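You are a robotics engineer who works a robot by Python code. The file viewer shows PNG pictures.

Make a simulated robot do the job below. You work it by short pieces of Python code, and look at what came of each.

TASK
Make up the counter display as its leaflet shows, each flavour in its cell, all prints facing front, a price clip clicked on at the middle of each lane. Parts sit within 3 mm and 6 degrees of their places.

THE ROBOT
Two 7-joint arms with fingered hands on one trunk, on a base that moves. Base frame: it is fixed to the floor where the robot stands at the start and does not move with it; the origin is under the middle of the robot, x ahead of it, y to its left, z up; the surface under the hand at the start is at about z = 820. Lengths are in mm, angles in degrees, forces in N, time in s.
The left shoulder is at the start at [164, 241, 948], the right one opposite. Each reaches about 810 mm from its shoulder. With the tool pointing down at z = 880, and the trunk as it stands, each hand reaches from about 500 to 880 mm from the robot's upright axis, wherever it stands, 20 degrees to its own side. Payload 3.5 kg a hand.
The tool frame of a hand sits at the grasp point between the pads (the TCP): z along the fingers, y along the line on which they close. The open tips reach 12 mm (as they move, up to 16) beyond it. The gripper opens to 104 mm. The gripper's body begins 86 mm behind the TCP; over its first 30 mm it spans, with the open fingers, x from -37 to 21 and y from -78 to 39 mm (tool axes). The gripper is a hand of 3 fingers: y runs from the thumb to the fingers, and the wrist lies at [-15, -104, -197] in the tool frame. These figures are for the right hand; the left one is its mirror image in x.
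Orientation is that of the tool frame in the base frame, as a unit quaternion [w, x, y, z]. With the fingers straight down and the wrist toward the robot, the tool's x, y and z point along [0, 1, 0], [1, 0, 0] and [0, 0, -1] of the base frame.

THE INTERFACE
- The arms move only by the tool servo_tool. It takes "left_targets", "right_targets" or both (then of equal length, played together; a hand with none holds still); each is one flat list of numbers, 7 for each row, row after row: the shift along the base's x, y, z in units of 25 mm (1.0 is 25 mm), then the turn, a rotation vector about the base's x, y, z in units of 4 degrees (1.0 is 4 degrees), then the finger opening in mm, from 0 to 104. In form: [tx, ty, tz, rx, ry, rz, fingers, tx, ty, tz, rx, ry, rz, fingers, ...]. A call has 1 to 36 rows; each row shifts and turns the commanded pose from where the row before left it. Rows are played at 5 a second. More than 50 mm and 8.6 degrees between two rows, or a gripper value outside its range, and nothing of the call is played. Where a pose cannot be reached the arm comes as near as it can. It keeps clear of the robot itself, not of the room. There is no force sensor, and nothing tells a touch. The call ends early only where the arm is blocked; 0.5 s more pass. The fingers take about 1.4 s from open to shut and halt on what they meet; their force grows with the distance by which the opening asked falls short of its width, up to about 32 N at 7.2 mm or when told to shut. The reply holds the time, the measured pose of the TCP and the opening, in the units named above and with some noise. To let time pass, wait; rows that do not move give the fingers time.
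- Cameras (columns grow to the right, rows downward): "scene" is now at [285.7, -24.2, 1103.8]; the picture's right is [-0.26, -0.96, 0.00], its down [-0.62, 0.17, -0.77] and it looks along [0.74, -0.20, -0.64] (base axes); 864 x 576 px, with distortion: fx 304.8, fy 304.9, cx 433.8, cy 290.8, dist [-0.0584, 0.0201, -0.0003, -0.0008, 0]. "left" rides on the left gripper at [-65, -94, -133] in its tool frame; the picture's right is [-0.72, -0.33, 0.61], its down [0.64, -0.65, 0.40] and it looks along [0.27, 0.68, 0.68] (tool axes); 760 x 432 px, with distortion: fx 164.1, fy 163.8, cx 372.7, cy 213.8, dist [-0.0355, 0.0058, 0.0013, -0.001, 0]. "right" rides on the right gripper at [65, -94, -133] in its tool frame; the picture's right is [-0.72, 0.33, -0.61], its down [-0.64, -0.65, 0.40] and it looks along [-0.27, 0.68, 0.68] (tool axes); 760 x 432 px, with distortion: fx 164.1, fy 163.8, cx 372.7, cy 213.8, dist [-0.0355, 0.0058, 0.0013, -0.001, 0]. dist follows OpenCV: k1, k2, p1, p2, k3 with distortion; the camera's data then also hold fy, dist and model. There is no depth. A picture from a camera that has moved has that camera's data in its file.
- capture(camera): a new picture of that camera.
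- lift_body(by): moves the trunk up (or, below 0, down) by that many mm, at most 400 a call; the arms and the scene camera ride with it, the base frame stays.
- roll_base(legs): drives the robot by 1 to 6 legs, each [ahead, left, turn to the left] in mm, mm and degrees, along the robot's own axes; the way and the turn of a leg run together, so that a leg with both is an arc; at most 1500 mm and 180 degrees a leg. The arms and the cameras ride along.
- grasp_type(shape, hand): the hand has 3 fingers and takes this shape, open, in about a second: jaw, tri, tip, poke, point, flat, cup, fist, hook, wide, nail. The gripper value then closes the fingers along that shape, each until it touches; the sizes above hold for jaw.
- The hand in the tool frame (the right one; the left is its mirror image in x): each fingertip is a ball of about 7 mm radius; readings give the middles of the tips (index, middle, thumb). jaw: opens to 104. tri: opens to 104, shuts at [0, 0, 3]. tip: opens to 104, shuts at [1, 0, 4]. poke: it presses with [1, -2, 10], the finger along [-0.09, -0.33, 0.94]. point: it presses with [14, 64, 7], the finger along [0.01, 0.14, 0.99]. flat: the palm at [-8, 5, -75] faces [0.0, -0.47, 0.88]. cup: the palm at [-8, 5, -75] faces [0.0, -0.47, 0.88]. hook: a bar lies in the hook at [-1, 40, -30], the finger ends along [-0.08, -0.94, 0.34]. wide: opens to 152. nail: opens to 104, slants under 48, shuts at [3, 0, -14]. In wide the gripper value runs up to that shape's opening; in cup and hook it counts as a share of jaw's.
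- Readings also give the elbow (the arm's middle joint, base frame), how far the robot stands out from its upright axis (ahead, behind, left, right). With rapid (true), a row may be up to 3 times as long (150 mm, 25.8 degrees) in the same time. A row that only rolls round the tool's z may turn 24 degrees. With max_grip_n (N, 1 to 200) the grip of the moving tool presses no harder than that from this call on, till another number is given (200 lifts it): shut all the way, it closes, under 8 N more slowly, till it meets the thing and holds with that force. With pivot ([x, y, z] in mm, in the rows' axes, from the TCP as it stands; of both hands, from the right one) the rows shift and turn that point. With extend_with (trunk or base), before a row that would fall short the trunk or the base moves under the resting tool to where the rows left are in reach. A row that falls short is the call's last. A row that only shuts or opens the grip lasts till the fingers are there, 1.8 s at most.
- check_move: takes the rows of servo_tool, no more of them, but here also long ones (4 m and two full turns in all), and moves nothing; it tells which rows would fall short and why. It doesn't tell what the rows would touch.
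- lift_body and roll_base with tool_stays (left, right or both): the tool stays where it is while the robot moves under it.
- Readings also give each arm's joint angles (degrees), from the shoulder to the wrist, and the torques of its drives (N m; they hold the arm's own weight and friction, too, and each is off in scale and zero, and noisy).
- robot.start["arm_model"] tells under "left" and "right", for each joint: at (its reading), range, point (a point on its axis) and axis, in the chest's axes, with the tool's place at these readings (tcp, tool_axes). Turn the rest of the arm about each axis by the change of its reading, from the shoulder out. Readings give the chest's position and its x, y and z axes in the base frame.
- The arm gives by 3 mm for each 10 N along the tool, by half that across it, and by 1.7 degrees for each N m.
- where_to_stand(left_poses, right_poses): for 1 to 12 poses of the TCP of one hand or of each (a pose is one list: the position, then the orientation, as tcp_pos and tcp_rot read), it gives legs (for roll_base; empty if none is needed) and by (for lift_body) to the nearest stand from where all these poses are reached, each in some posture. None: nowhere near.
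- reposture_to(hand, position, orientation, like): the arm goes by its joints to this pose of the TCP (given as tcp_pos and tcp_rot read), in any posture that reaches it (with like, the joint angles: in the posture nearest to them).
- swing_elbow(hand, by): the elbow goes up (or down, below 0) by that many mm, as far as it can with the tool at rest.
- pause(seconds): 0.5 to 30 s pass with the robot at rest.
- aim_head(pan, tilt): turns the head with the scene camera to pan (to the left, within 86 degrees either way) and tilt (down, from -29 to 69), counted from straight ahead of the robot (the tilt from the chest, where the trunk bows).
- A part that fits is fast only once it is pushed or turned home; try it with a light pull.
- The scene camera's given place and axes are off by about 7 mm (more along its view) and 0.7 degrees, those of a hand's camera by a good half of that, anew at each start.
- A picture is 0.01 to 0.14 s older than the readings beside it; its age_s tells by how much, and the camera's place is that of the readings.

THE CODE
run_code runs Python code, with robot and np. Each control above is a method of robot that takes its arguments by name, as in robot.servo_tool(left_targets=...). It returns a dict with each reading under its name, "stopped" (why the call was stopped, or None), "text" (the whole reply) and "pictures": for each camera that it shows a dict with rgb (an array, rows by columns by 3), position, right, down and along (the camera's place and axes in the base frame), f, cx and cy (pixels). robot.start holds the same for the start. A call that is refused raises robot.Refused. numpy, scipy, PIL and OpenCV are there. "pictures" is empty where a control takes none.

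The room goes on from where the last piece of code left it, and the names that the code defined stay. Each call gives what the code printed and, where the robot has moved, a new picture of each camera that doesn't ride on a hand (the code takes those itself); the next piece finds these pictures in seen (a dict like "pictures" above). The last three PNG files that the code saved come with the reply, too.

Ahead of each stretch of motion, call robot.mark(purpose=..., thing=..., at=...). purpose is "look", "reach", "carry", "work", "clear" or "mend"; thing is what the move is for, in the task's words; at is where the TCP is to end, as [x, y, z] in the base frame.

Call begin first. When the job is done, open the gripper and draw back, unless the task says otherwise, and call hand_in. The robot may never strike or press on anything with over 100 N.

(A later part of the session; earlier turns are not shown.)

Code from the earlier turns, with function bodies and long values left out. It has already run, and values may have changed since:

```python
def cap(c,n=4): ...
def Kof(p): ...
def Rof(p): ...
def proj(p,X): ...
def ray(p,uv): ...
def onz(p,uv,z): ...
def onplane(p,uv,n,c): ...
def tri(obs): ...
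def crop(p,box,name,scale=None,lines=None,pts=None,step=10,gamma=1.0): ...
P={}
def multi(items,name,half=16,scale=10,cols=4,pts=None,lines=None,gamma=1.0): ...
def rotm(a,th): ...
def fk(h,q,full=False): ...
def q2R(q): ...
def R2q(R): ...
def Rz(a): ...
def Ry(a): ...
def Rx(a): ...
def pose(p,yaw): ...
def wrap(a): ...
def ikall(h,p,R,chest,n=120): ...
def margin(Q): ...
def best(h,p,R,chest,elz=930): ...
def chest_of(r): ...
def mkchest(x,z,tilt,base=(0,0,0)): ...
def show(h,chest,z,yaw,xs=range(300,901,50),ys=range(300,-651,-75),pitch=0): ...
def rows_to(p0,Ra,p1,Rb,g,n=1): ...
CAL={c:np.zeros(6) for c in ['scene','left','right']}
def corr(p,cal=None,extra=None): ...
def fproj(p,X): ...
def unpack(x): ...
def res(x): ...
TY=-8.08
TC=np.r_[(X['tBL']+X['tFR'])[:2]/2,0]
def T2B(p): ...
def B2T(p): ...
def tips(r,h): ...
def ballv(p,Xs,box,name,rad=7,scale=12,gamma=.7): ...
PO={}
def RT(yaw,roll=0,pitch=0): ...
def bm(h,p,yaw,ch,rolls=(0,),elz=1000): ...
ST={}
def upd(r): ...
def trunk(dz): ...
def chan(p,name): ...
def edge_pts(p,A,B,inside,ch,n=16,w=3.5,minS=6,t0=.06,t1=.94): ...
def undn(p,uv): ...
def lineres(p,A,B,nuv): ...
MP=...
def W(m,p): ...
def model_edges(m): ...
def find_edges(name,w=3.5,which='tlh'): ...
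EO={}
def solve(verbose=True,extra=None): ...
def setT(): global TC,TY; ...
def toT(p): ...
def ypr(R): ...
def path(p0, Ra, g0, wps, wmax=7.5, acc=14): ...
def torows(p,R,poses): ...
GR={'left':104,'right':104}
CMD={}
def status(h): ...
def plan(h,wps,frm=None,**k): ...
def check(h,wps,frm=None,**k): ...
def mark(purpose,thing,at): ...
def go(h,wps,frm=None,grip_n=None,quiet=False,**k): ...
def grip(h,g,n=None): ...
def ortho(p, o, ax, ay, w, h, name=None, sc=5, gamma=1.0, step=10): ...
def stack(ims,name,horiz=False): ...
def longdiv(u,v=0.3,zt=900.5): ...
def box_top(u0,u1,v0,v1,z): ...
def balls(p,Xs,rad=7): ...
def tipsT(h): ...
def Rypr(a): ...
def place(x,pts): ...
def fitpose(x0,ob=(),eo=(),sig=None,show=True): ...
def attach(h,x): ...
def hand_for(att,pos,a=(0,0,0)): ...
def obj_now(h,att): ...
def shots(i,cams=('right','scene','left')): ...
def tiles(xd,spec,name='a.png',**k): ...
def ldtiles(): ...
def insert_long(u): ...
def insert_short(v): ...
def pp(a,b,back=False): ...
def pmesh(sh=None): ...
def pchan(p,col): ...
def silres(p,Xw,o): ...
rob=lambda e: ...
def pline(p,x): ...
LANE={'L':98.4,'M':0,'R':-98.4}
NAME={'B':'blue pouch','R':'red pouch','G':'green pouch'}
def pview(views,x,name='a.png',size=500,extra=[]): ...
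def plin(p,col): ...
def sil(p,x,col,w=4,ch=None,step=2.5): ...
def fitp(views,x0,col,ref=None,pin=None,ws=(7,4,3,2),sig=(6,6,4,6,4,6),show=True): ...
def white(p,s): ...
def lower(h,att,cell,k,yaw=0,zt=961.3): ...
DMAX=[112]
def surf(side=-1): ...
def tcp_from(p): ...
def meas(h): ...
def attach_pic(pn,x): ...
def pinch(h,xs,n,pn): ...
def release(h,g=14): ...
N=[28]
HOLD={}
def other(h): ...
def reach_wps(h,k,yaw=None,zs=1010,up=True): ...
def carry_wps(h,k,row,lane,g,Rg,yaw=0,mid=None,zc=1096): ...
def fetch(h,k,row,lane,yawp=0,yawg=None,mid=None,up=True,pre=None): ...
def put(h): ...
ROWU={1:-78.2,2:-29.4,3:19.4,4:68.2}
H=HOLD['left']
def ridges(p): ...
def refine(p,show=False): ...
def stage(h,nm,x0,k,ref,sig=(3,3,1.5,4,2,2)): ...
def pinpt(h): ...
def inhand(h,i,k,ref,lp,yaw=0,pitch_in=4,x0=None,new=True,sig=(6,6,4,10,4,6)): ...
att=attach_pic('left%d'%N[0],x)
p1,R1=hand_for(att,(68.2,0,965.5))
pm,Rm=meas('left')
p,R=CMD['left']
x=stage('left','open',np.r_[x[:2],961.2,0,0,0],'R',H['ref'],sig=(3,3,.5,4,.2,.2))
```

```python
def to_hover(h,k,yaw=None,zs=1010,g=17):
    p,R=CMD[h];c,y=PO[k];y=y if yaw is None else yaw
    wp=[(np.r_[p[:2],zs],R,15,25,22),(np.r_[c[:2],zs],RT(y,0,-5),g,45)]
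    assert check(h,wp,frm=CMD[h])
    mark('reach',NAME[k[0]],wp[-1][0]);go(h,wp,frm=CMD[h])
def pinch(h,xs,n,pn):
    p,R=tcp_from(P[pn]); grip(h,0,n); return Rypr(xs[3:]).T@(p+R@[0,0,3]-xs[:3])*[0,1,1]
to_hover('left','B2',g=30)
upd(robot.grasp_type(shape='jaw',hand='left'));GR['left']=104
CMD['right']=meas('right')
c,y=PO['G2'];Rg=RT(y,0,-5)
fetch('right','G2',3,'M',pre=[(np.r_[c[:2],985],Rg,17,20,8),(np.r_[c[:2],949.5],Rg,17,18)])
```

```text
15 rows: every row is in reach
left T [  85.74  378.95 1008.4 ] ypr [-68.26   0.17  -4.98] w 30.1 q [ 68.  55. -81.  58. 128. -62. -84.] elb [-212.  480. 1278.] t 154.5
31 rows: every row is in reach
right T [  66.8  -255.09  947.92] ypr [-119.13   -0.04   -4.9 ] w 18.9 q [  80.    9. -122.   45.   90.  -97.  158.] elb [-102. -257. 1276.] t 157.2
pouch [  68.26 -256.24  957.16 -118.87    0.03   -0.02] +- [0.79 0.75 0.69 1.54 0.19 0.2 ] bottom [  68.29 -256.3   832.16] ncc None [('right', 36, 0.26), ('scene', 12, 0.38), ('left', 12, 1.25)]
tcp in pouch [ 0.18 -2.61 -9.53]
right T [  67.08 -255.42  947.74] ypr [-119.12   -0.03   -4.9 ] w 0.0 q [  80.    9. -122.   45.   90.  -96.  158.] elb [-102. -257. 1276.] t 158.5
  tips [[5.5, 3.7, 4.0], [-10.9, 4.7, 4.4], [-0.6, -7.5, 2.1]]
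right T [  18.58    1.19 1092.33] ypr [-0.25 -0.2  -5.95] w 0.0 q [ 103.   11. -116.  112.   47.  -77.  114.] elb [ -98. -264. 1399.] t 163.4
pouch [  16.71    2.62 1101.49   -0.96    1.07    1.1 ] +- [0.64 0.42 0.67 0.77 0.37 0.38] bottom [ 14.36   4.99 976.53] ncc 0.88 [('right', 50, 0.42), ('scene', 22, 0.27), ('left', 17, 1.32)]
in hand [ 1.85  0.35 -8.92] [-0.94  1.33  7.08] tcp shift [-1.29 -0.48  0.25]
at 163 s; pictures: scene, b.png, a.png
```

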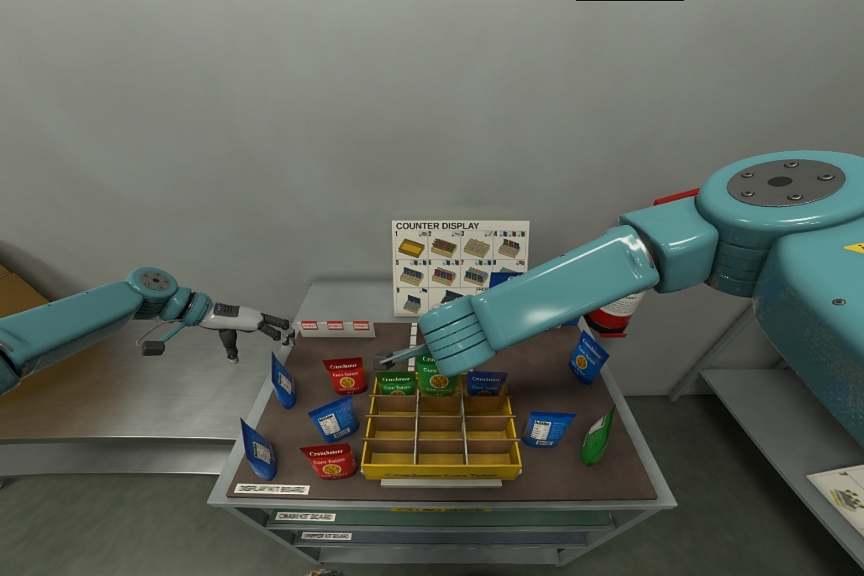

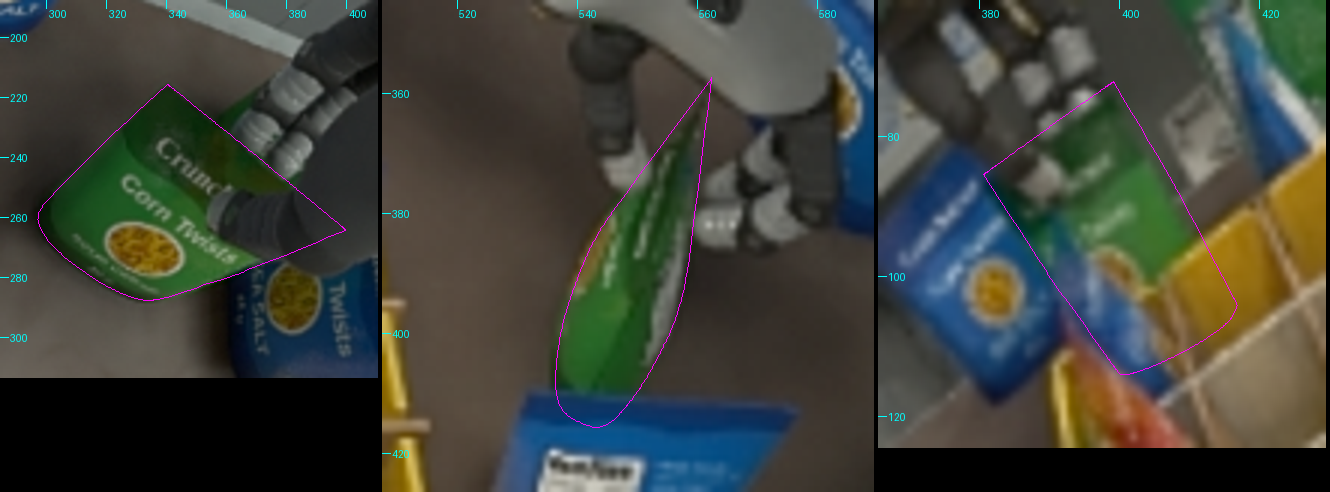

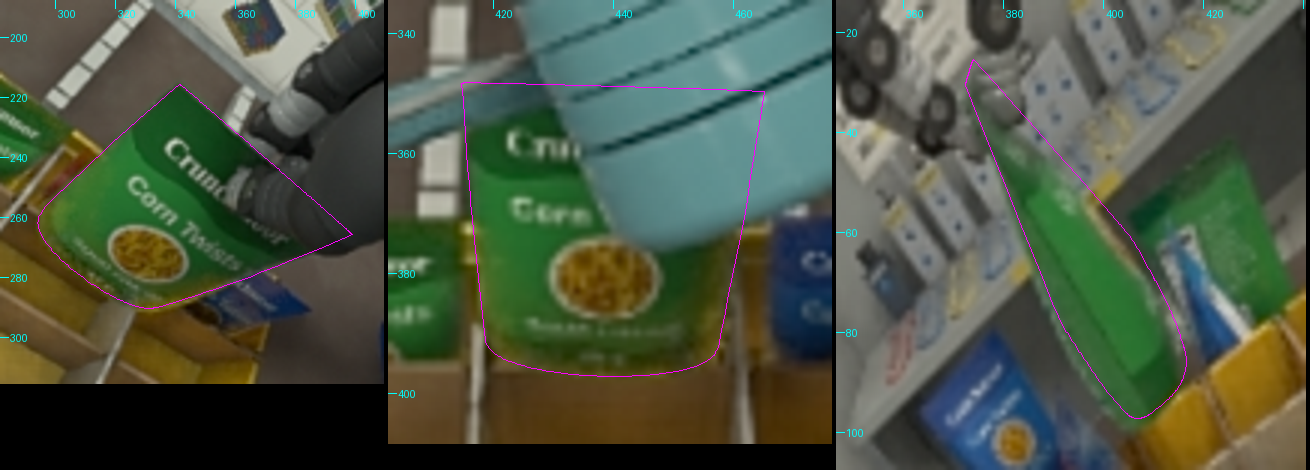

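```python
def put(h):
    H=HOLD[h];att=H['att'];k=H['k'];cu,cv_=H['cell'];a=(0,0,0);z0=obj_now(h,att)[2];zt=961.2
    mark('carry',NAME[k[0]],hand_for(att,(cu,cv_,zt),a)[0])
    go(h,[(*hand_for(att,(cu,cv_,z0-10),a),0,12,5),(*hand_for(att,(cu,cv_,zt+8),a),0,24)],frm=CMD[h],quiet=True)
    finish(h)
def finish(h):
    H=HOLD[h];att=H['att'];k=H['k'];cu,cv_=H['cell'];zt=961.2
    DMAX[0]=62;N[0]+=1;x1=obj_now(h,att);print('by reading',x1)
    try: x,att2=inhand(h,N[0],k,H['ref'],H['lp'],x0=x1,sig=(2,2,2,2,.7,.7))
    finally: DMAX[0]=112
    assert np.abs(x[3:]-x1[3:]).max()<3 and np.abs(x[:3]-x1[:3]).max()<4 and abs(x[3])<3.5
    b=(2*place(x,[(0,0,-125)])[0]+place(x1,[(0,0,-125)])[0])/3;e=np.r_[cu-b[0],cv_-b[1],zt-3-(x1[2]+x[2])/2];print('last step',e)
    e[:2]*=.8
    p,R=CMD[h];go(h,[(p+e*[1,1,.3],R,0,4,1),(p+e,R,0,4)],frm=(p,R),quiet=True)
    xe=obj_now(h,att);print('down',xe)
    mark('clear',NAME[k[0]],CMD[h][0]+[0,0,55]);grip(h,12)
    DMAX[0]=62;N[0]+=1;V=shots(N[0],(h,'scene'));V=[refine(v) for v in V]
    x=fitp(V[:1],np.r_[xe[:2],961.2,xe[3],0,0],k[0],ref=H['ref'],sig=(3,3,.5,4,.2,.2));pview(V,x,'c.png');DMAX[0]=112
    print('ERROR',x[:2]-H['cell'],round(x[3],1));H['x']=x
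HOLD['right']['cell']=np.array([ROWU[3],0]);put('right')
```

```text
by reading [ 18.12   1.85 968.73  -0.13   0.27   0.1 ]
pouch [ 17.72   1.2  969.47  -0.74   0.13   0.56] +- [0.61 0.36 0.64 0.91 0.5  0.51] bottom [ 16.49   1.5  844.48] ncc 0.96 [('right', 34, 0.24), ('scene', 7, 0.26), ('left', 4, 0.48)]
in hand [ 2.06  0.43 -9.15] [-1.45  1.05  7.63] tcp shift [-0.44 -0.86  0.5 ]
last step [  2.44  -1.81 -10.9 ]
down [ 20.87  -0.27 960.19  -0.06  -0.15   0.03]
right T [ 21.31  -2.04 949.76] ypr [ 0.67 -1.61 -6.86] w 10.2 q [  77.   11. -116.   98.   24.  -77.  110.] elb [-108. -265. 1260.] t 167.9
  tips [[5.8, 12.8, 4.0], [-11.3, 13.5, 3.8], [0.0, -14.2, 3.2]]
pouch [ 20.24  -0.95 961.25  -1.6   -0.01   0.03] +- [0.47 0.31 0.47 0.97 0.19 0.2 ] bottom [ 20.17  -0.96 836.25] ncc 0.93 [('right', 31, 0.28)]
ERROR [ 0.84 -0.95] -1.6
at 168 s; pictures: scene, a.png, c.png
```

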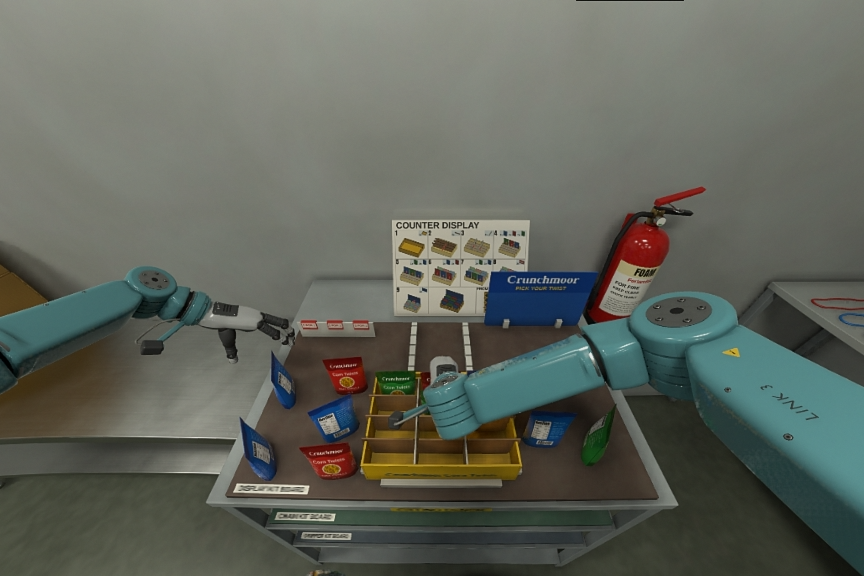

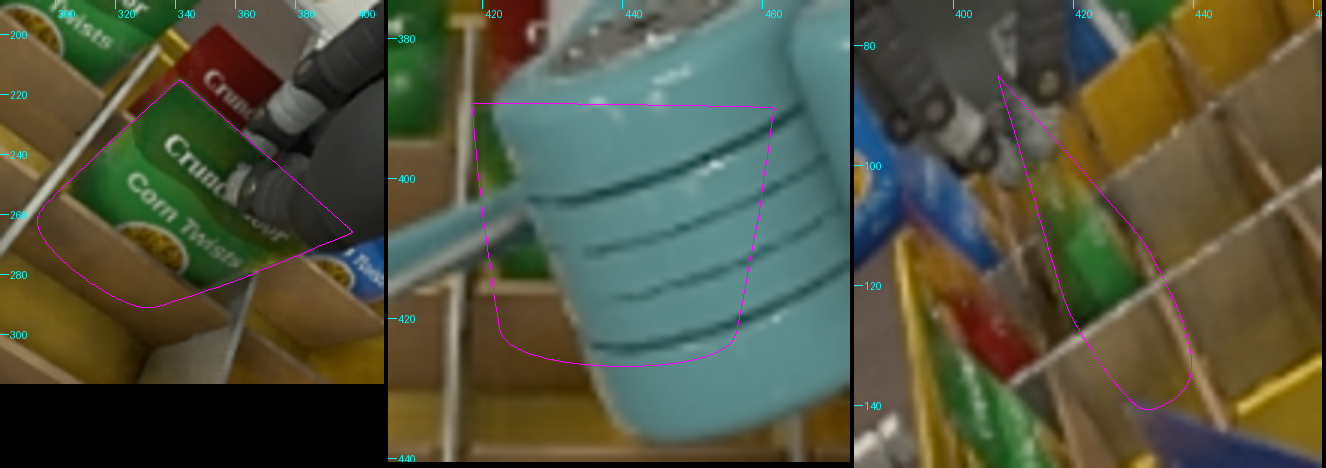

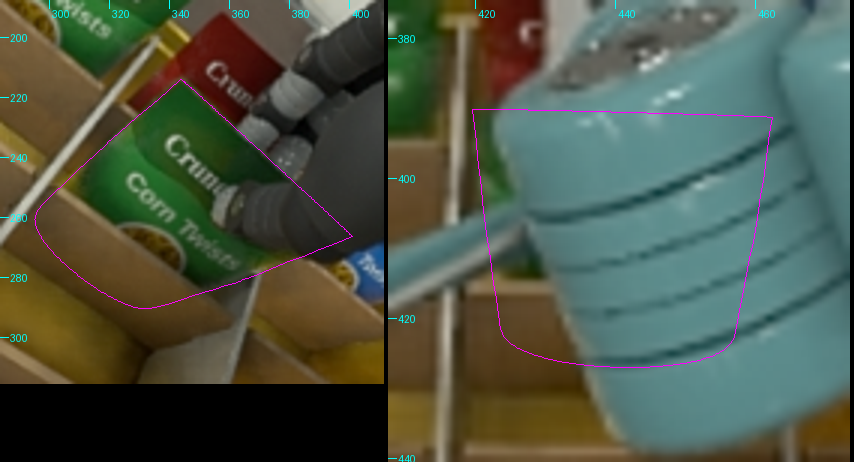

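```python
fetch('right','B5',3,'R')
V=[refine(toT(P[c+str(N[0]-1)]),True) for c in('scene',)]
stack([ortho(q,(0,0,961.2),(0,1,0),(1,0,0),(160,-160),(-10,90),sc=4.5,gamma=.7,step=10) for q in V],'c.png')
```

```text
36 rows: every row is in reach
right T [ 154.   -373.53  948.15] ypr [-68.59  -0.09  -4.75] w 14.7 q [  75.   30. -105.   57.   46.  -74.  114.] elb [-133. -362. 1267.] t 171.5
pouch [ 155.37 -374.26  956.93  -69.1     0.02    0.04] +- [0.35 0.49 0.55 0.72 0.18 0.17] bottom [ 155.38 -374.16  831.93] ncc None [('right', 80, 0.25), ('scene', 49, 0.26), ('left', 31, 0.49)]
tcp in pouch [-1.95 -1.51 -9.24]
right T [ 154.08 -373.69  948.45] ypr [-68.59  -0.07  -4.76] w 0.0 q [  75.   30. -105.   57.   46.  -74.  114.] elb [-136. -364. 1267.] t 172.7
  tips [[6.3, 4.8, 4.9], [-10.7, 6.3, 4.5], [-0.4, -6.3, 2.5]]
right T [  17.49  -97.67 1092.87] ypr [-0.07 -0.19 -6.11] w 0.0 q [  93.   35. -106.  125.   37.  -81.  100.] elb [-129. -382. 1349.] t 176.3
pouch [  16.98  -95.96 1102.06    7.35   -0.72   -0.35] +- [0.65 0.43 0.71 0.7  0.42 0.45] bottom [ 17.94 -97.41 977.07] ncc 0.83 [('right', 53, 0.44), ('scene', 32, 0.52), ('left', 13, 1.05)]
in hand [ 1.94  1.13 -9.33] [7.33 0.27 5.65] tcp shift [-0.64 -0.27 -0.2 ]
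refine scene 18 [-0.16 -0.1   0.14 -0.03  0.04 -0.05] {(0, -103): -0.0, (0, -5): 0.1, (1, -149.1): 0.0, (1, 49): 0.5, (1, 149.1): -0.1}
at 176 s; pictures: scene, b.png, a.png, c.png
```

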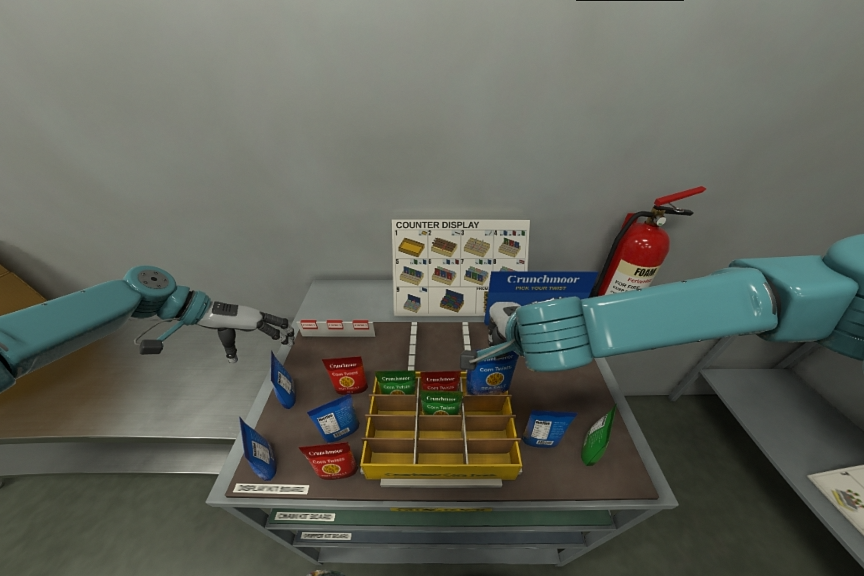

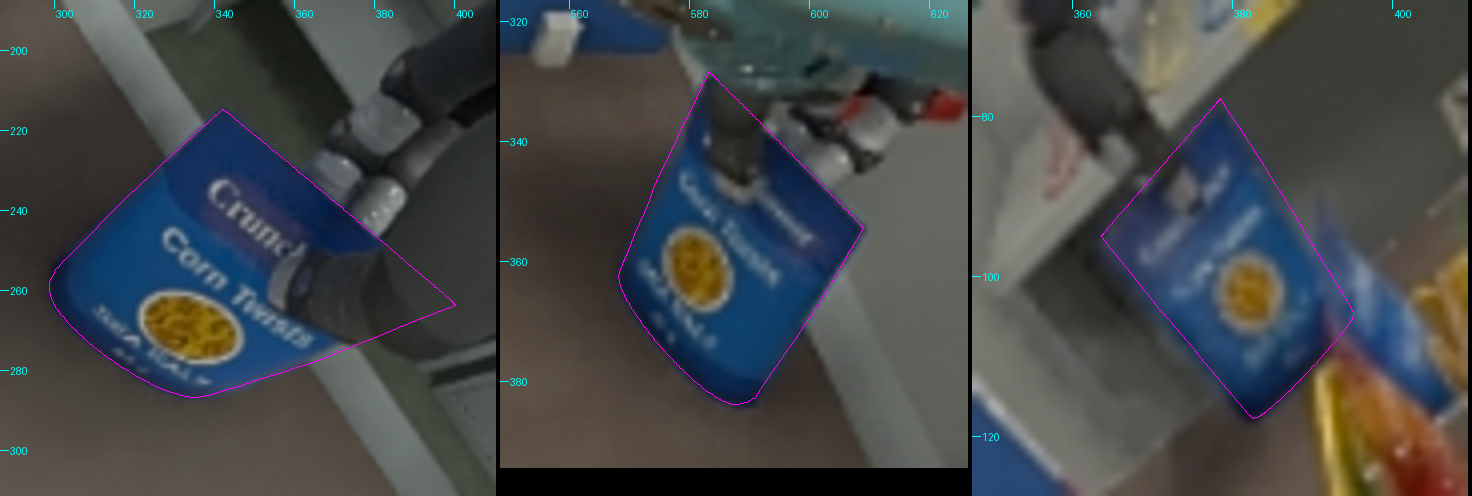

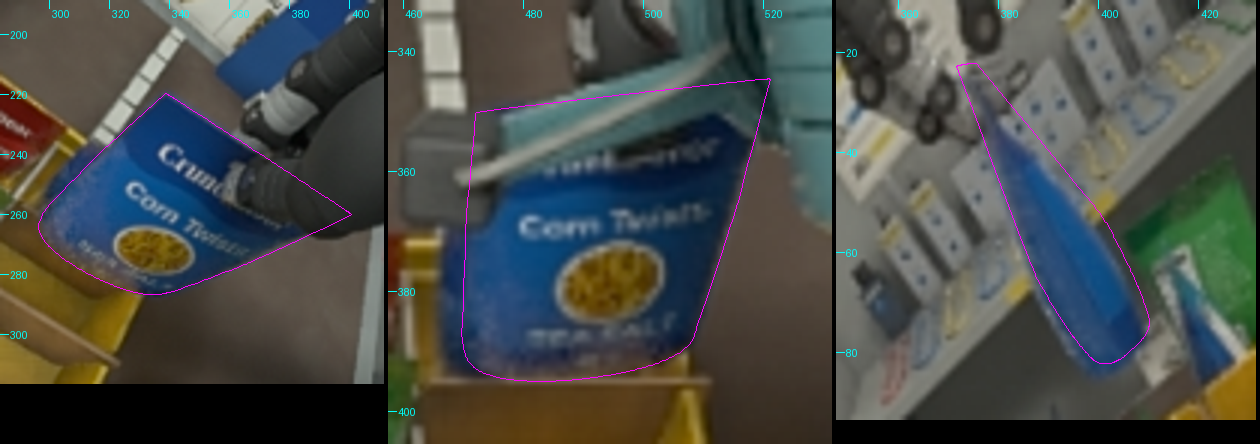

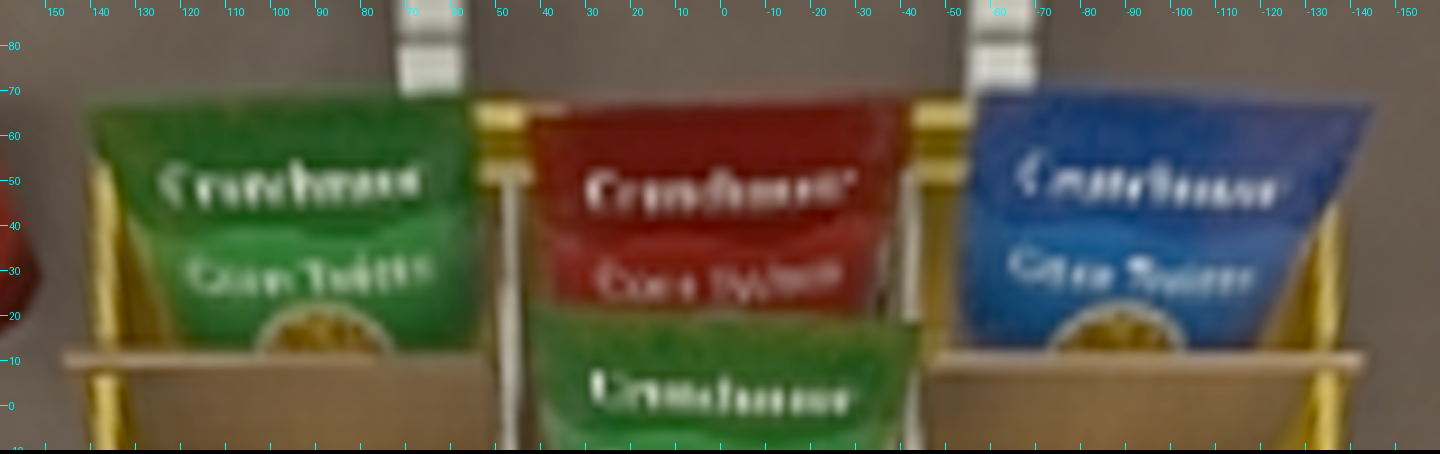

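```python
put('right')
```

```text
by reading [ 19.25 -97.36 970.16  -0.23  -0.07   0.23]
pouch [ 18.48 -97.91 969.77   0.42  -0.09  -0.05] +- [0.56 0.45 0.72 0.8  0.54 0.55] bottom [ 18.6  -98.1  844.77] ncc 0.96 [('right', 26, 0.76), ('scene', 4, 0.38)]
in hand [ 1.94  1.05 -9.04] [7.93 0.34 5.37] tcp shift [-0.7  -0.57 -0.1 ]
last step [  0.75  -0.5  -11.77]
down [ 19.65 -98.79 961.03  -0.15  -0.07  -0.08]
right T [ 18.67 -99.75 948.97] ypr [-7.49  0.35 -5.44] w 15.8 q [  75.   27. -115.  108.   20.  -77.  113.] elb [-128. -352. 1259.] t 180.4
  tips [[6.5, 14.0, 4.0], [-10.7, 13.6, 4.5], [0.5, -14.6, 2.2]]
pouch [ 18.92 -99.11 961.19  -1.12  -0.01   0.03] +- [0.46 0.39 0.48 1.15 0.2  0.2 ] bottom [ 18.86 -99.13 836.19] ncc 0.92 [('right', 20, 0.51)]
ERROR [-0.48 -0.71] -1.1
at 180 s; pictures: scene, a.png, c.png
```

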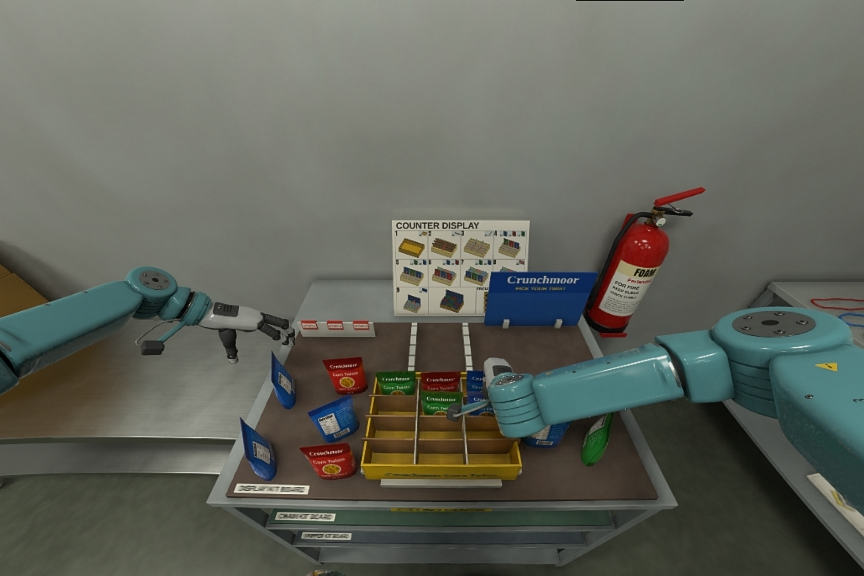

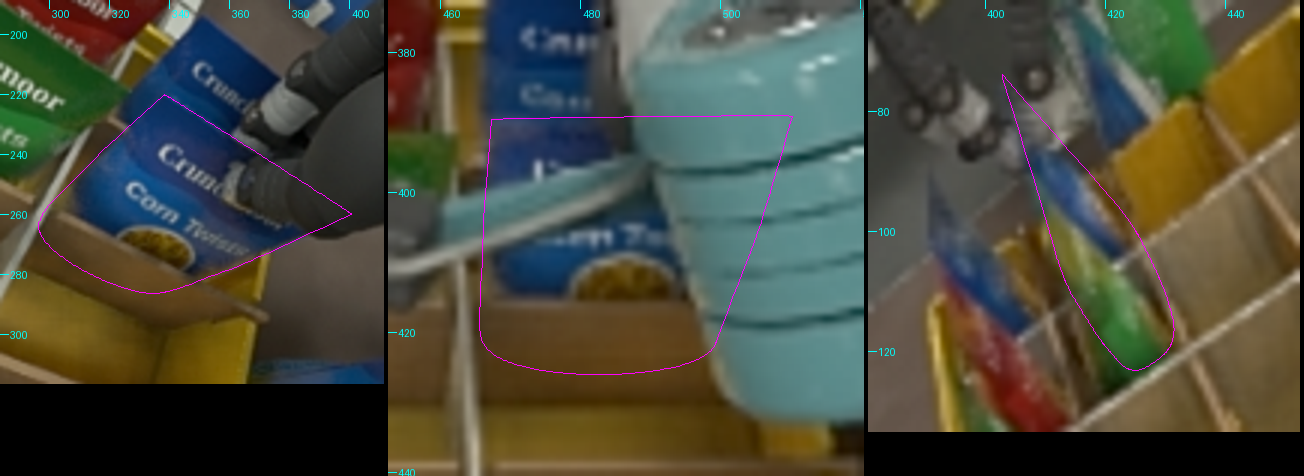

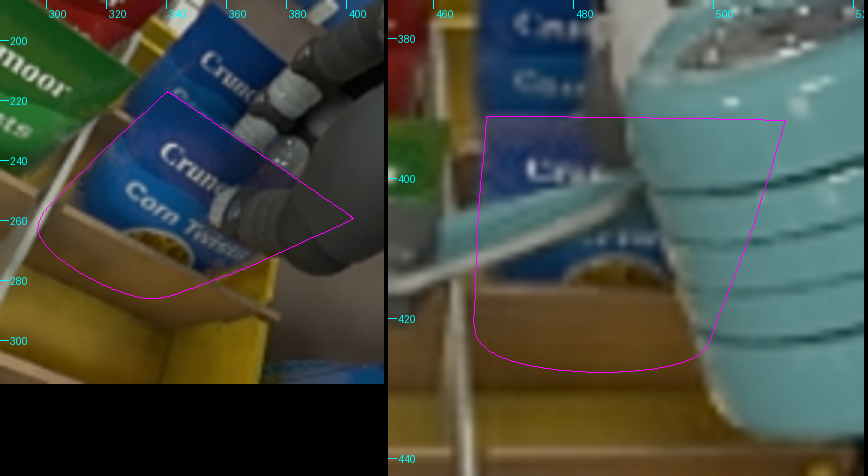

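```python
to_hover('right','G3')
c,y=PO['B2'];Rg=RT(y,0,-5)
fetch('left','B2',3,'L',pre=[(np.r_[c[:2],982],Rg,17,20,4),(np.r_[c[:2],949.5],Rg,17,14)])
```

```text
12 rows: every row is in reach
right T [ -44.82 -326.47 1011.32] ypr [57.14 -0.33 -5.03] w 17.6 q [ 104.   80. -134.  108.  125.  -27.  -62.] elb [-317. -527. 1347.] t 183.5
28 rows: every row is in reach
left T [ 83.6  380.36 949.22] ypr [-68.28   0.07  -4.9 ] w 19.3 q [ 62.  49. -81.  46. 132. -60. -93.] elb [-200.  454. 1250.] t 185.7
pouch [ 87.32 381.75 957.64 -68.15  -0.02   0.07] +- [0.44 0.38 0.48 0.67 0.18 0.16] bottom [ 87.22 381.86 832.64] ncc None [('left', 86, 0.23), ('scene', 27, 0.29), ('right', 21, 0.75)]
tcp in pouch [-0.32 -3.2  -8.7 ]
left T [ 83.55 380.49 949.12] ypr [-68.26   0.15  -4.89] w 0.4 q [ 62.  49. -81.  47. 132. -60. -93.] elb [-201.  456. 1253.] t 187.5
  tips [[-6.4, 5.1, 3.0], [10.1, 4.0, 3.9], [-0.5, -6.6, 1.8]]
left T [  18.15   97.31 1091.38] ypr [-0.17 -0.18 -5.82] w 0.0 q [ 79.  34. -92. 124.  33. -89.  91.] elb [-131.  389. 1290.] t 191.2
pouch [  15.86  100.93 1099.74    4.1     0.54   -0.09] +- [0.59 0.44 0.6  0.67 0.37 0.4 ] bottom [ 15.98 102.12 974.74] ncc 0.85 [('left', 64, 0.42), ('scene', 43, 0.51), ('right', 26, 0.21)]
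in hand [ 3.72 -0.35 -8.36] [4.07 1.19 5.55] tcp shift [-1.13 -0.14  0.08]
at 191 s; pictures: scene, b.png, a.png
```

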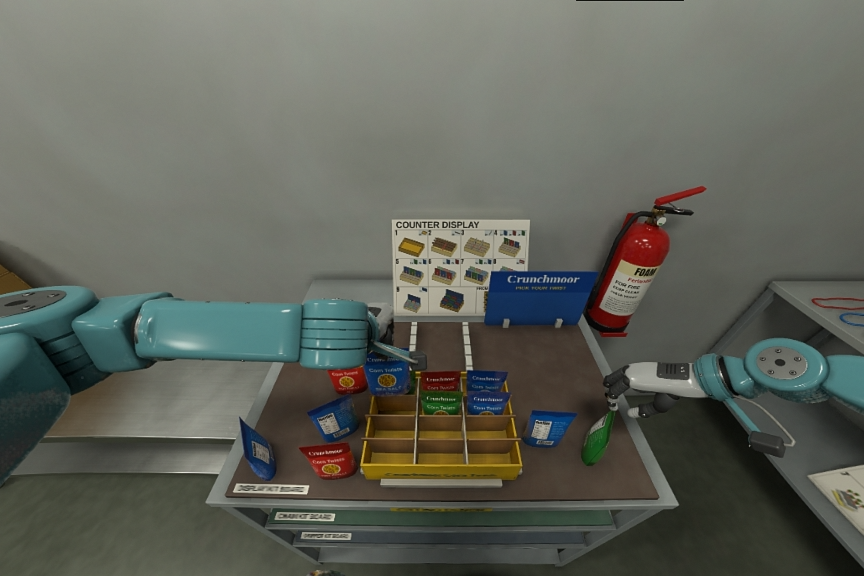

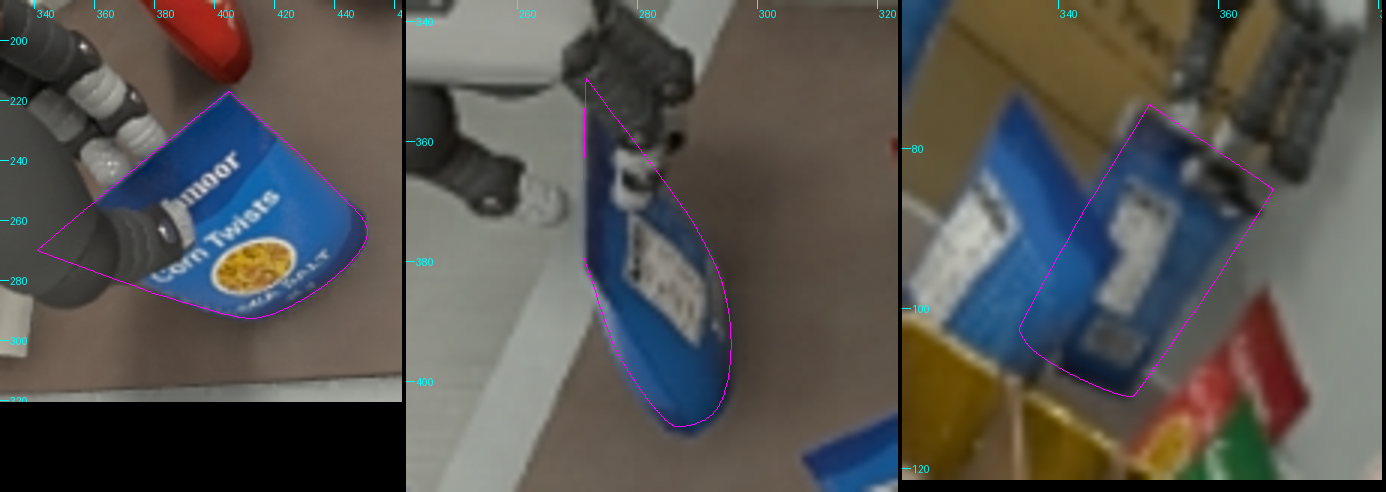

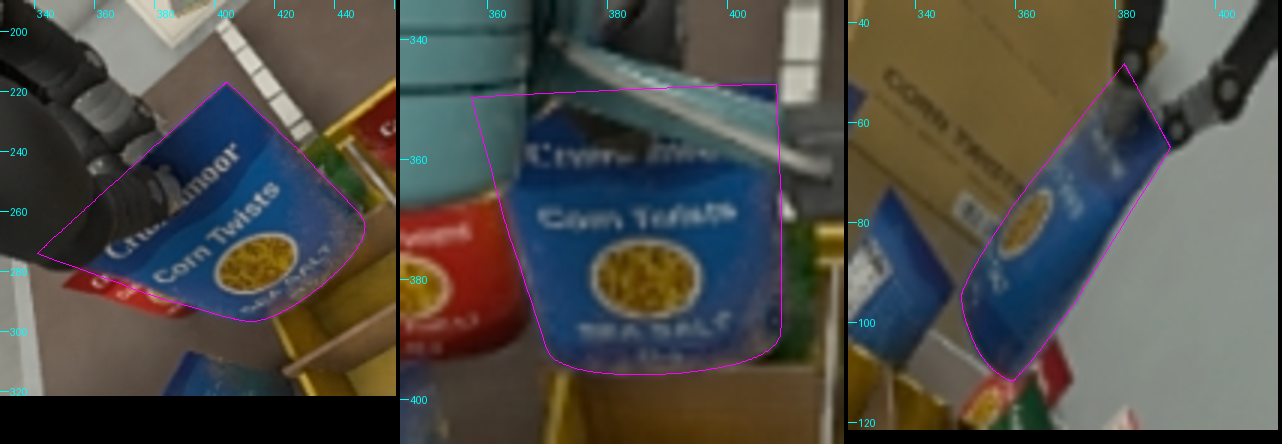

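```python
put('left')
```

```text
by reading [ 19.87  97.94 968.47   0.06  -0.12   0.3 ]
pouch [ 19.18  97.22 967.95  -0.39  -0.34   0.76] +- [0.56 0.4  0.67 0.8  0.51 0.48] bottom [ 17.51  96.49 842.96] ncc 0.96 [('left', 51, 0.75), ('scene', 17, 0.25)]
in hand [ 3.63 -0.06 -8.46] [3.58 0.95 5.99] tcp shift [-0.96 -0.62 -0.65]
last step [  1.31   1.51 -10.01]
down [ 20.82  98.08 960.76   0.07  -0.22   0.2 ]
left T [ 22.1   94.91 950.5 ] ypr [-4.01 -0.99 -5.32] w 13.7 q [  64.   32. -100.  108.   14.  -71.   93.] elb [-154.  385. 1225.] t 195.1
  tips [[-6.2, 12.0, 3.8], [11.8, 13.4, 2.6], [0.1, -14.2, 2.5]]
pouch [ 19.36  96.77 961.22  -0.26  -0.01   0.05] +- [0.43 0.33 0.46 0.92 0.19 0.19] bottom [ 19.25  96.75 836.22] ncc 0.93 [('left', 53, 0.64)]
ERROR [-0.04 -1.63] -0.3
at 195 s; pictures: scene, a.png, c.png
```

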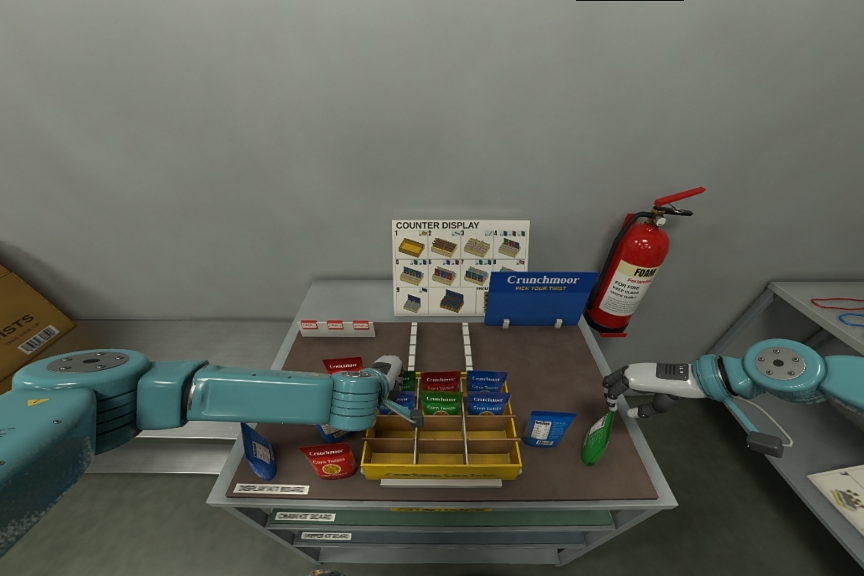

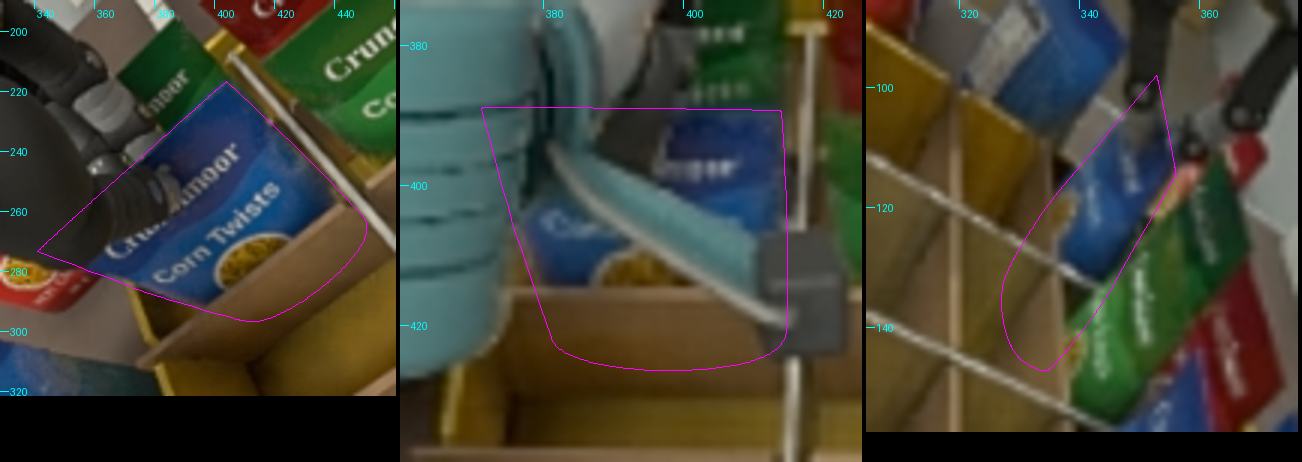

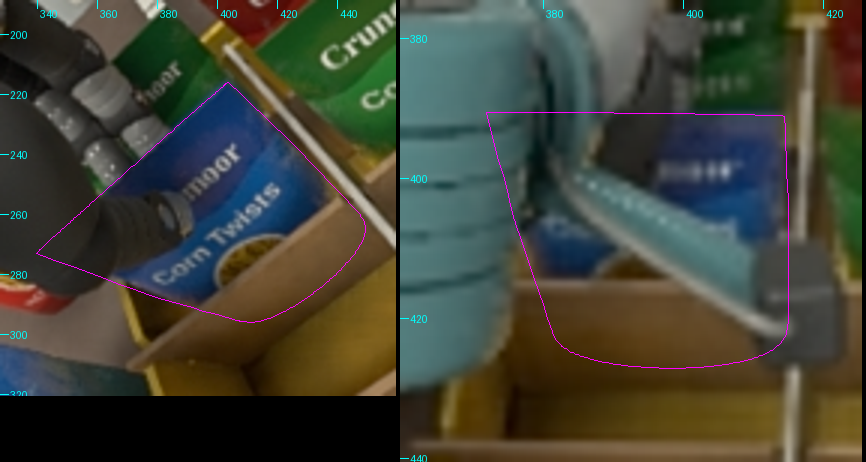

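```python
old=(TC.copy(),TY);CB={h:(T2B(CMD[h][0]),Rz(TY)@CMD[h][1]) for h in CMD}
names=[n for n in P if n.startswith('left') and int(n[4:])>=69];print([(n,round(ypr(tcp_from(P[n])[1])[0])) for n in names])
add=[n for n in names if abs(ypr(tcp_from(P[n])[1])[0]+68)<3]
add=[add[0],add[-1],'left60','left29','scene23','right%d'%N[0] if 'right%d'%N[0] in P else 'right%d'%(N[0]-1)]
for n in add:
    EO[n]=find_edges(n,3.5,'tlh');print(n,{k:len(v[0]) for k,v in EO[n].items()})
for n in('left1','right1','scene1'): EO.pop(n)
solve();setT();print(TC-old[0],TY-old[1])
for h in CMD: CMD[h]=(B2T(CB[h][0]),Rz(-TY)@CB[h][1])
```

```text
[('left69', 10), ('left70', 10), ('left71', -68), ('left72', -68), ('left73', -68), ('left75', -68), ('left76', -68), ('left77', -68), ('left79', -68), ('left80', 0), ('left81', -4), ('left82', -4)]
left71 {'topFLFR': 14, 'topFRBR': 12, 'topBRBL': 16, 'verBL': 6, 'lT': 9, 'lR': 9, 'hT': 10, 'hL': 10, 'hR': 10}
left79 {'topFLFR': 13, 'topFRBR': 10, 'topBRBL': 10, 'verBL': 6, 'lT': 10, 'lR': 10, 'hT': 10, 'hL': 10, 'hR': 10}
left60 {'topFRBR': 8, 'topBRBL': 3, 'topBLFL': 5, 'lT': 9, 'lL': 4, 'lR': 10, 'hT': 7, 'hL': 10, 'hR': 4}
left29 {'lL': 4}
scene23 {'topFRBR': 11, 'topBRBL': 6, 'topBLFL': 13, 'verFL': 6, 'verFR': 6, 'lT': 8, 'lL': 10, 'lR': 10, 'hL': 10}
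right81 {'topBRBL': 3, 'topBLFL': 5, 'verFL': 5, 'verBR': 6, 'lT': 8, 'lL': 10}
scene [-2.59  5.84 -9.24 -0.31 -0.34  0.04] +- [0.79 1.23 1.12 0.06 0.07 0.06]
left [ 0.13 -1.67  7.01 -0.12 -0.19  0.28] +- [1.05 0.81 1.07 0.07 0.07 0.07]
right [ 2.07 -2.21 -8.66 -0.18 -0.04  0.16] +- [0.96 0.76 1.13 0.07 0.06 0.06]
{'tx': (466.49, 0.44), 'ty': (-200.52, 0.43), 'tyaw': (-8.18, 0.07), 'hu': (104.8, 0.12), 'hv': (150.92, 0.17), 'tz': (907.75, 1.48), 'z0': (836.0, 1.0), 'lu': (523.41, 0.81), 'lv1': (146.13, 0.33), 'lv2': (-272.91, 0.51), 'lz': (1086.51, 1.54), 'lu0': (367.79, 2.21), 'lyaw': (0.0, 0.14), 'hu_': (332.63, 0.58), 'hv1': (-135.19, 0.31), 'hv2': (-426.05, 0.83), 'hz': (1033.3, 1.52), 'hu0': (327.33, 1.01), 'hyaw': (0.11, 0.14)}
scene0 [-0.06 -0.33  0.26  0.05  0.    0.03] {'topFRBR': 0.0, 'topBRBL': -0.1, 'verFR': -0.1, 'lT': -0.1, 'lL': -0.0, 'lR': 0.1, 'hT': 0.0, 'hL': 0.2, 'hR': 0.1}
left0 [-0.19 -0.28  0.35  0.02 -0.06  0.  ] {'topFLFR': -0.0, 'topBRBL': -0.3, 'verFL': 0.0, 'verBL': -0.2, 'lT': -0.1, 'lL': 0.1, 'hL': 0.0}
right0 [-0.01 -0.17  0.22  0.04  0.06 -0.01] {'topFRBR': 0.1, 'topBRBL': -0.0, 'topBLFL': 0.1, 'lT': 0.0, 'lL': 0.0, 'lR': -0.0, 'hL': -0.1}
scene2 [-0.21 -0.14  0.22  0.01 -0.01  0.03] {'topFRBR': 0.0, 'topBRBL': -0.1, 'topBLFL': -0.0, 'verFL': -0.0, 'verFR': -0.1, 'lT': -0.2, 'lL': 0.0, 'lR': 0.0, 'hT': -0.0, 'hL': 0.0, 'hR': -0.0}
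left2 [ 0.35  0.22  0.49  0.02 -0.03  0.1 ] {'topFLFR': 0.1, 'topFRBR': 0.1, 'topBRBL': 0.3, 'topBLFL': -0.0, 'lT': -0.1, 'lL': -0.0, 'lR': 0.1, 'hT': -0.1, 'hL': 0.1, 'hR': -0.1}
right2 [-0.16  0.11  0.17  0.02 -0.07 -0.06] {'topFLFR': 0.1, 'topBRBL': 0.3, 'topBLFL': -0.1, 'verFR': -0.0, 'verBR': 0.8, 'lT': -0.0, 'lL': -0.1, 'lR': -0.1, 'hT': -0.1, 'hL': 0.1, 'hR': 0.4}
right5 [ 0.42 -0.24  0.43 -0.03  0.04  0.06] {'topFRBR': -0.0, 'topBRBL': -0.1, 'topBLFL': 0.1, 'verFL': -0.0, 'verFR': -0.1, 'lT': -0.1, 'lL': 0.0, 'lR': 0.0}
right9 [ 0.08 -0.47 -0.11  0.07  0.03 -0.01] {'topFLFR': 0.0, 'topFRBR': -0.1, 'topBRBL': 0.0, 'topBLFL': -0.1, 'lT': 0.1, 'lL': 0.0, 'lR': -0.1}
right13 [-0.17  0.11 -0.42 -0.12 -0.04  0.01] {'topFLFR': -0.1, 'topBRBL': -0.2, 'topBLFL': 0.1}
scene13 [ 0.24  0.26 -0.26 -0.02  0.01 -0.03] {'topFRBR': 0.1, 'topBRBL': 0.1, 'topBLFL': 0.1, 'verFL': 0.0, 'verFR': 0.2, 'lT': 0.2, 'lL': -0.1, 'lR': -0.2}
right11 [-0.    0.4  -0.09 -0.    0.02  0.03] {'topFLFR': 0.0, 'topFRBR': 0.1, 'topBRBL': 0.1, 'topBLFL': 0.0, 'lT': 0.1, 'lL': 0.1, 'lR': -0.0}
left71 [-0.17 -0.13 -0.39  0.11  0.02 -0.07] {'topFLFR': -0.1, 'topFRBR': -0.2, 'topBRBL': 0.1, 'verBL': -0.1, 'lT': -0.0, 'lR': -0.1, 'hT': -0.1, 'hL': -0.1, 'hR': 0.1}
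left79 [ 0.36 -0.09 -0.29  0.01  0.04  0.01] {'topFLFR': -0.0, 'topFRBR': -0.0, 'topBRBL': 0.3, 'verBL': 0.0, 'lT': 0.1, 'lR': -0.1, 'hT': 0.1, 'hL': -0.0, 'hR': 0.0}
left60 [-0.03  0.1  -0.37 -0.1   0.08  0.03] {'topFRBR': -0.1, 'topBRBL': 0.1, 'topBLFL': -0.1, 'lT': -0.1, 'lL': 0.1, 'lR': 0.1, 'hT': 0.0, 'hL': -0.2, 'hR': -0.0}
left29 [-0.31  0.11  0.31 -0.07 -0.08 -0.04] {'lL': -0.0}
scene23 [ 0.01  0.27 -0.25 -0.04 -0.01 -0.02] {'topFRBR': 0.2, 'topBRBL': 0.1, 'topBLFL': 0.4, 'verFL': -0.1, 'verFR': 0.2, 'lT': 0.4, 'lL': -0.0, 'lR': -0.0, 'hL': -0.1}
right81 [-0.06  0.18 -0.33  0.01 -0.03  0.  ] {'topBRBL': 0.1, 'topBLFL': -0.1, 'verFL': -0.1, 'verBR': 0.1, 'lT': 0.1, 'lL': 0.0}
[ 0.34 -0.91  0.  ] -0.18160639830116487
at 195 s; pictures: none, as the robot has not moved
```

```python
EO.pop('left29')
solve(False,extra=lambda cal,m,pn:[(m['tz']-906.5)/.1]);setT();print(CAL,{k:round(float(v),2) for k,v in MP.items()})
for h in CMD: CMD[h]=(B2T(CB[h][0]),Rz(-TY)@CB[h][1])
def fetch(h,k,row,lane,yawp=0,yawg=None,mid=None,up=True,pre=None,zc=1096,dry=False):
    wp=pre or reach_wps(h,k,yawg,up=up);g,Rg=wp[-1][:2];wp2=carry_wps(h,k,row,lane,g,Rg,yawp,mid,zc)
    if not check(h,wp+wp2+[(np.r_[wp2[-1][0][:2],953],wp2[-1][1],0,30)],frm=CMD[h]) or dry: return
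    mark('reach',NAME[k[0]],g);go(h,wp,frm=CMD[h])
    N[0]+=1;V=shots(N[0],(h,'scene',other(h)));x0=np.r_[PO[k][0],PO[k][1],0,0]
    xs=fitp(V[:2],x0,k[0],sig=(2,2,.7,2,.2,.2),ws=(3,2,2,2));pview(V,xs,'b.png')
    p,R=tcp_from(P[h+str(N[0])]);off=Rypr(xs[3:]).T@(p-xs[:3]);print('tcp in pouch',off)
    assert abs(off[0])<5 and abs(off[1])<6 and -12<off[2]<-4
    lp=pinch(h,xs,12,h+str(N[0]));ref=(V[0],xs)
    mark('carry',NAME[k[0]],wp2[-1][0]);go(h,wp2,frm=CMD[h])
    N[0]+=1;x,att=inhand(h,N[0],k,ref,lp,yaw=wrap(PO[k][1]-(PO[k][1] if yawg is None else yawg)),pitch_in=6)
    HOLD[h]=dict(k=k,att=att,ref=ref,lp=lp,cell=np.array([ROWU[row],LANE[lane]]))
mid=[(np.array([-62,-30,1044.]),RT(0,0,-6),0,42,40)]
fetch('left','R1',2,'R',zc=1044,mid=mid,dry=True)
fetch('left','R2',2,'R',dry=True)
```

```text
{'scene': array([-2.58,  6.97, -8.91, -0.29, -0.37,  0.02]), 'left': array([ 1.07, -1.  ,  7.2 , -0.13, -0.21,  0.28]), 'right': array([ 1.23, -1.63, -8.15, -0.15, -0.05,  0.15])} {'tx': 466.31, 'ty': -200.34, 'tyaw': -8.15, 'hu': 104.87, 'hv': 151.02, 'tz': 906.51, 'z0': 836.0, 'lu': 523.73, 'lv1': 146.34, 'lv2': -273.05, 'lz': 1085.47, 'lu0': 369.54, 'lyaw': 0.04, 'hu_': 332.75, 'hv1': -135.25, 'hv2': -426.18, 'hz': 1032.19, 'hu0': 327.54, 'hyaw': 0.12}
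25 rows: left hand would fall short: row 13 (row 13: joint 4 at its end (1 is at the shoulder); short by 9.0 mm and 0.0 degrees; another posture of the arm reaches the last pose; with extend_with the robot looks for a place from which the rows are in reach)
29 rows: every row is in reach
at 195 s; pictures: scene
```

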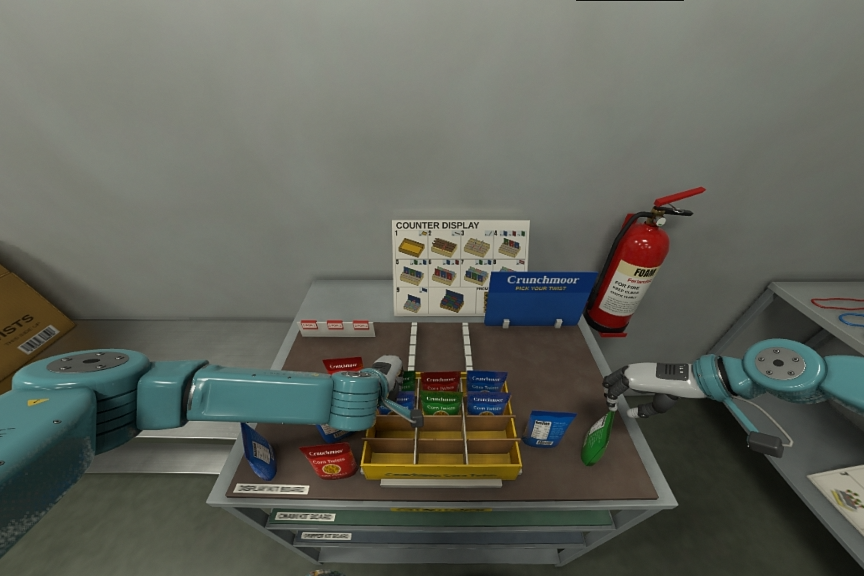

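```python
fetch('left','R2',2,'R')
```

```text
29 rows: every row is in reach
left T [103.88 225.5  949.  ] ypr [ 7.17 -0.13 -4.73] w 18.5 q [ 67.  42. -96.  95.  23. -58.  86.] elb [-176.  429. 1247.] t 197.6
pouch [104.67 224.1  956.81   6.26  -0.01  -0.05] +- [0.48 0.4  0.59 0.68 0.18 0.17] bottom [104.78 224.1  831.81] ncc None [('left', 86, 0.25), ('scene', 36, 0.25)]
tcp in pouch [-0.45  2.14 -8.41]
left T [104.   225.33 948.8 ] ypr [ 7.17 -0.13 -4.73] w 0.9 q [ 67.  42. -96.  95.  23. -58.  86.] elb [-176.  429. 1247.] t 199.0
  tips [[-5.2, 5.1, 3.2], [10.2, 3.9, 2.8], [-0.4, -8.4, 1.9]]
left T [ -29.61  -99.97 1092.09] ypr [ 0.25 -0.11 -5.92] w 1.1 q [  79.   -5.  -94.  100.   35. -101.  102.] elb [-105.  191. 1284.] t 202.7
pouch [ -31.65  -99.91 1099.55    3.06   -0.06   -1.39] +- [0.62 0.43 0.63 0.66 0.37 0.4 ] bottom [-28.61 -99.87 974.58] ncc 0.86 [('left', 53, 0.28), ('scene', 10, 0.41), ('right', 20, 0.57)]
in hand [-1.55 -0.08 -8.5 ] [2.77 0.28 4.45] tcp shift [-1.09  1.61 -0.99]
at 203 s; pictures: scene, b.png, a.png
```

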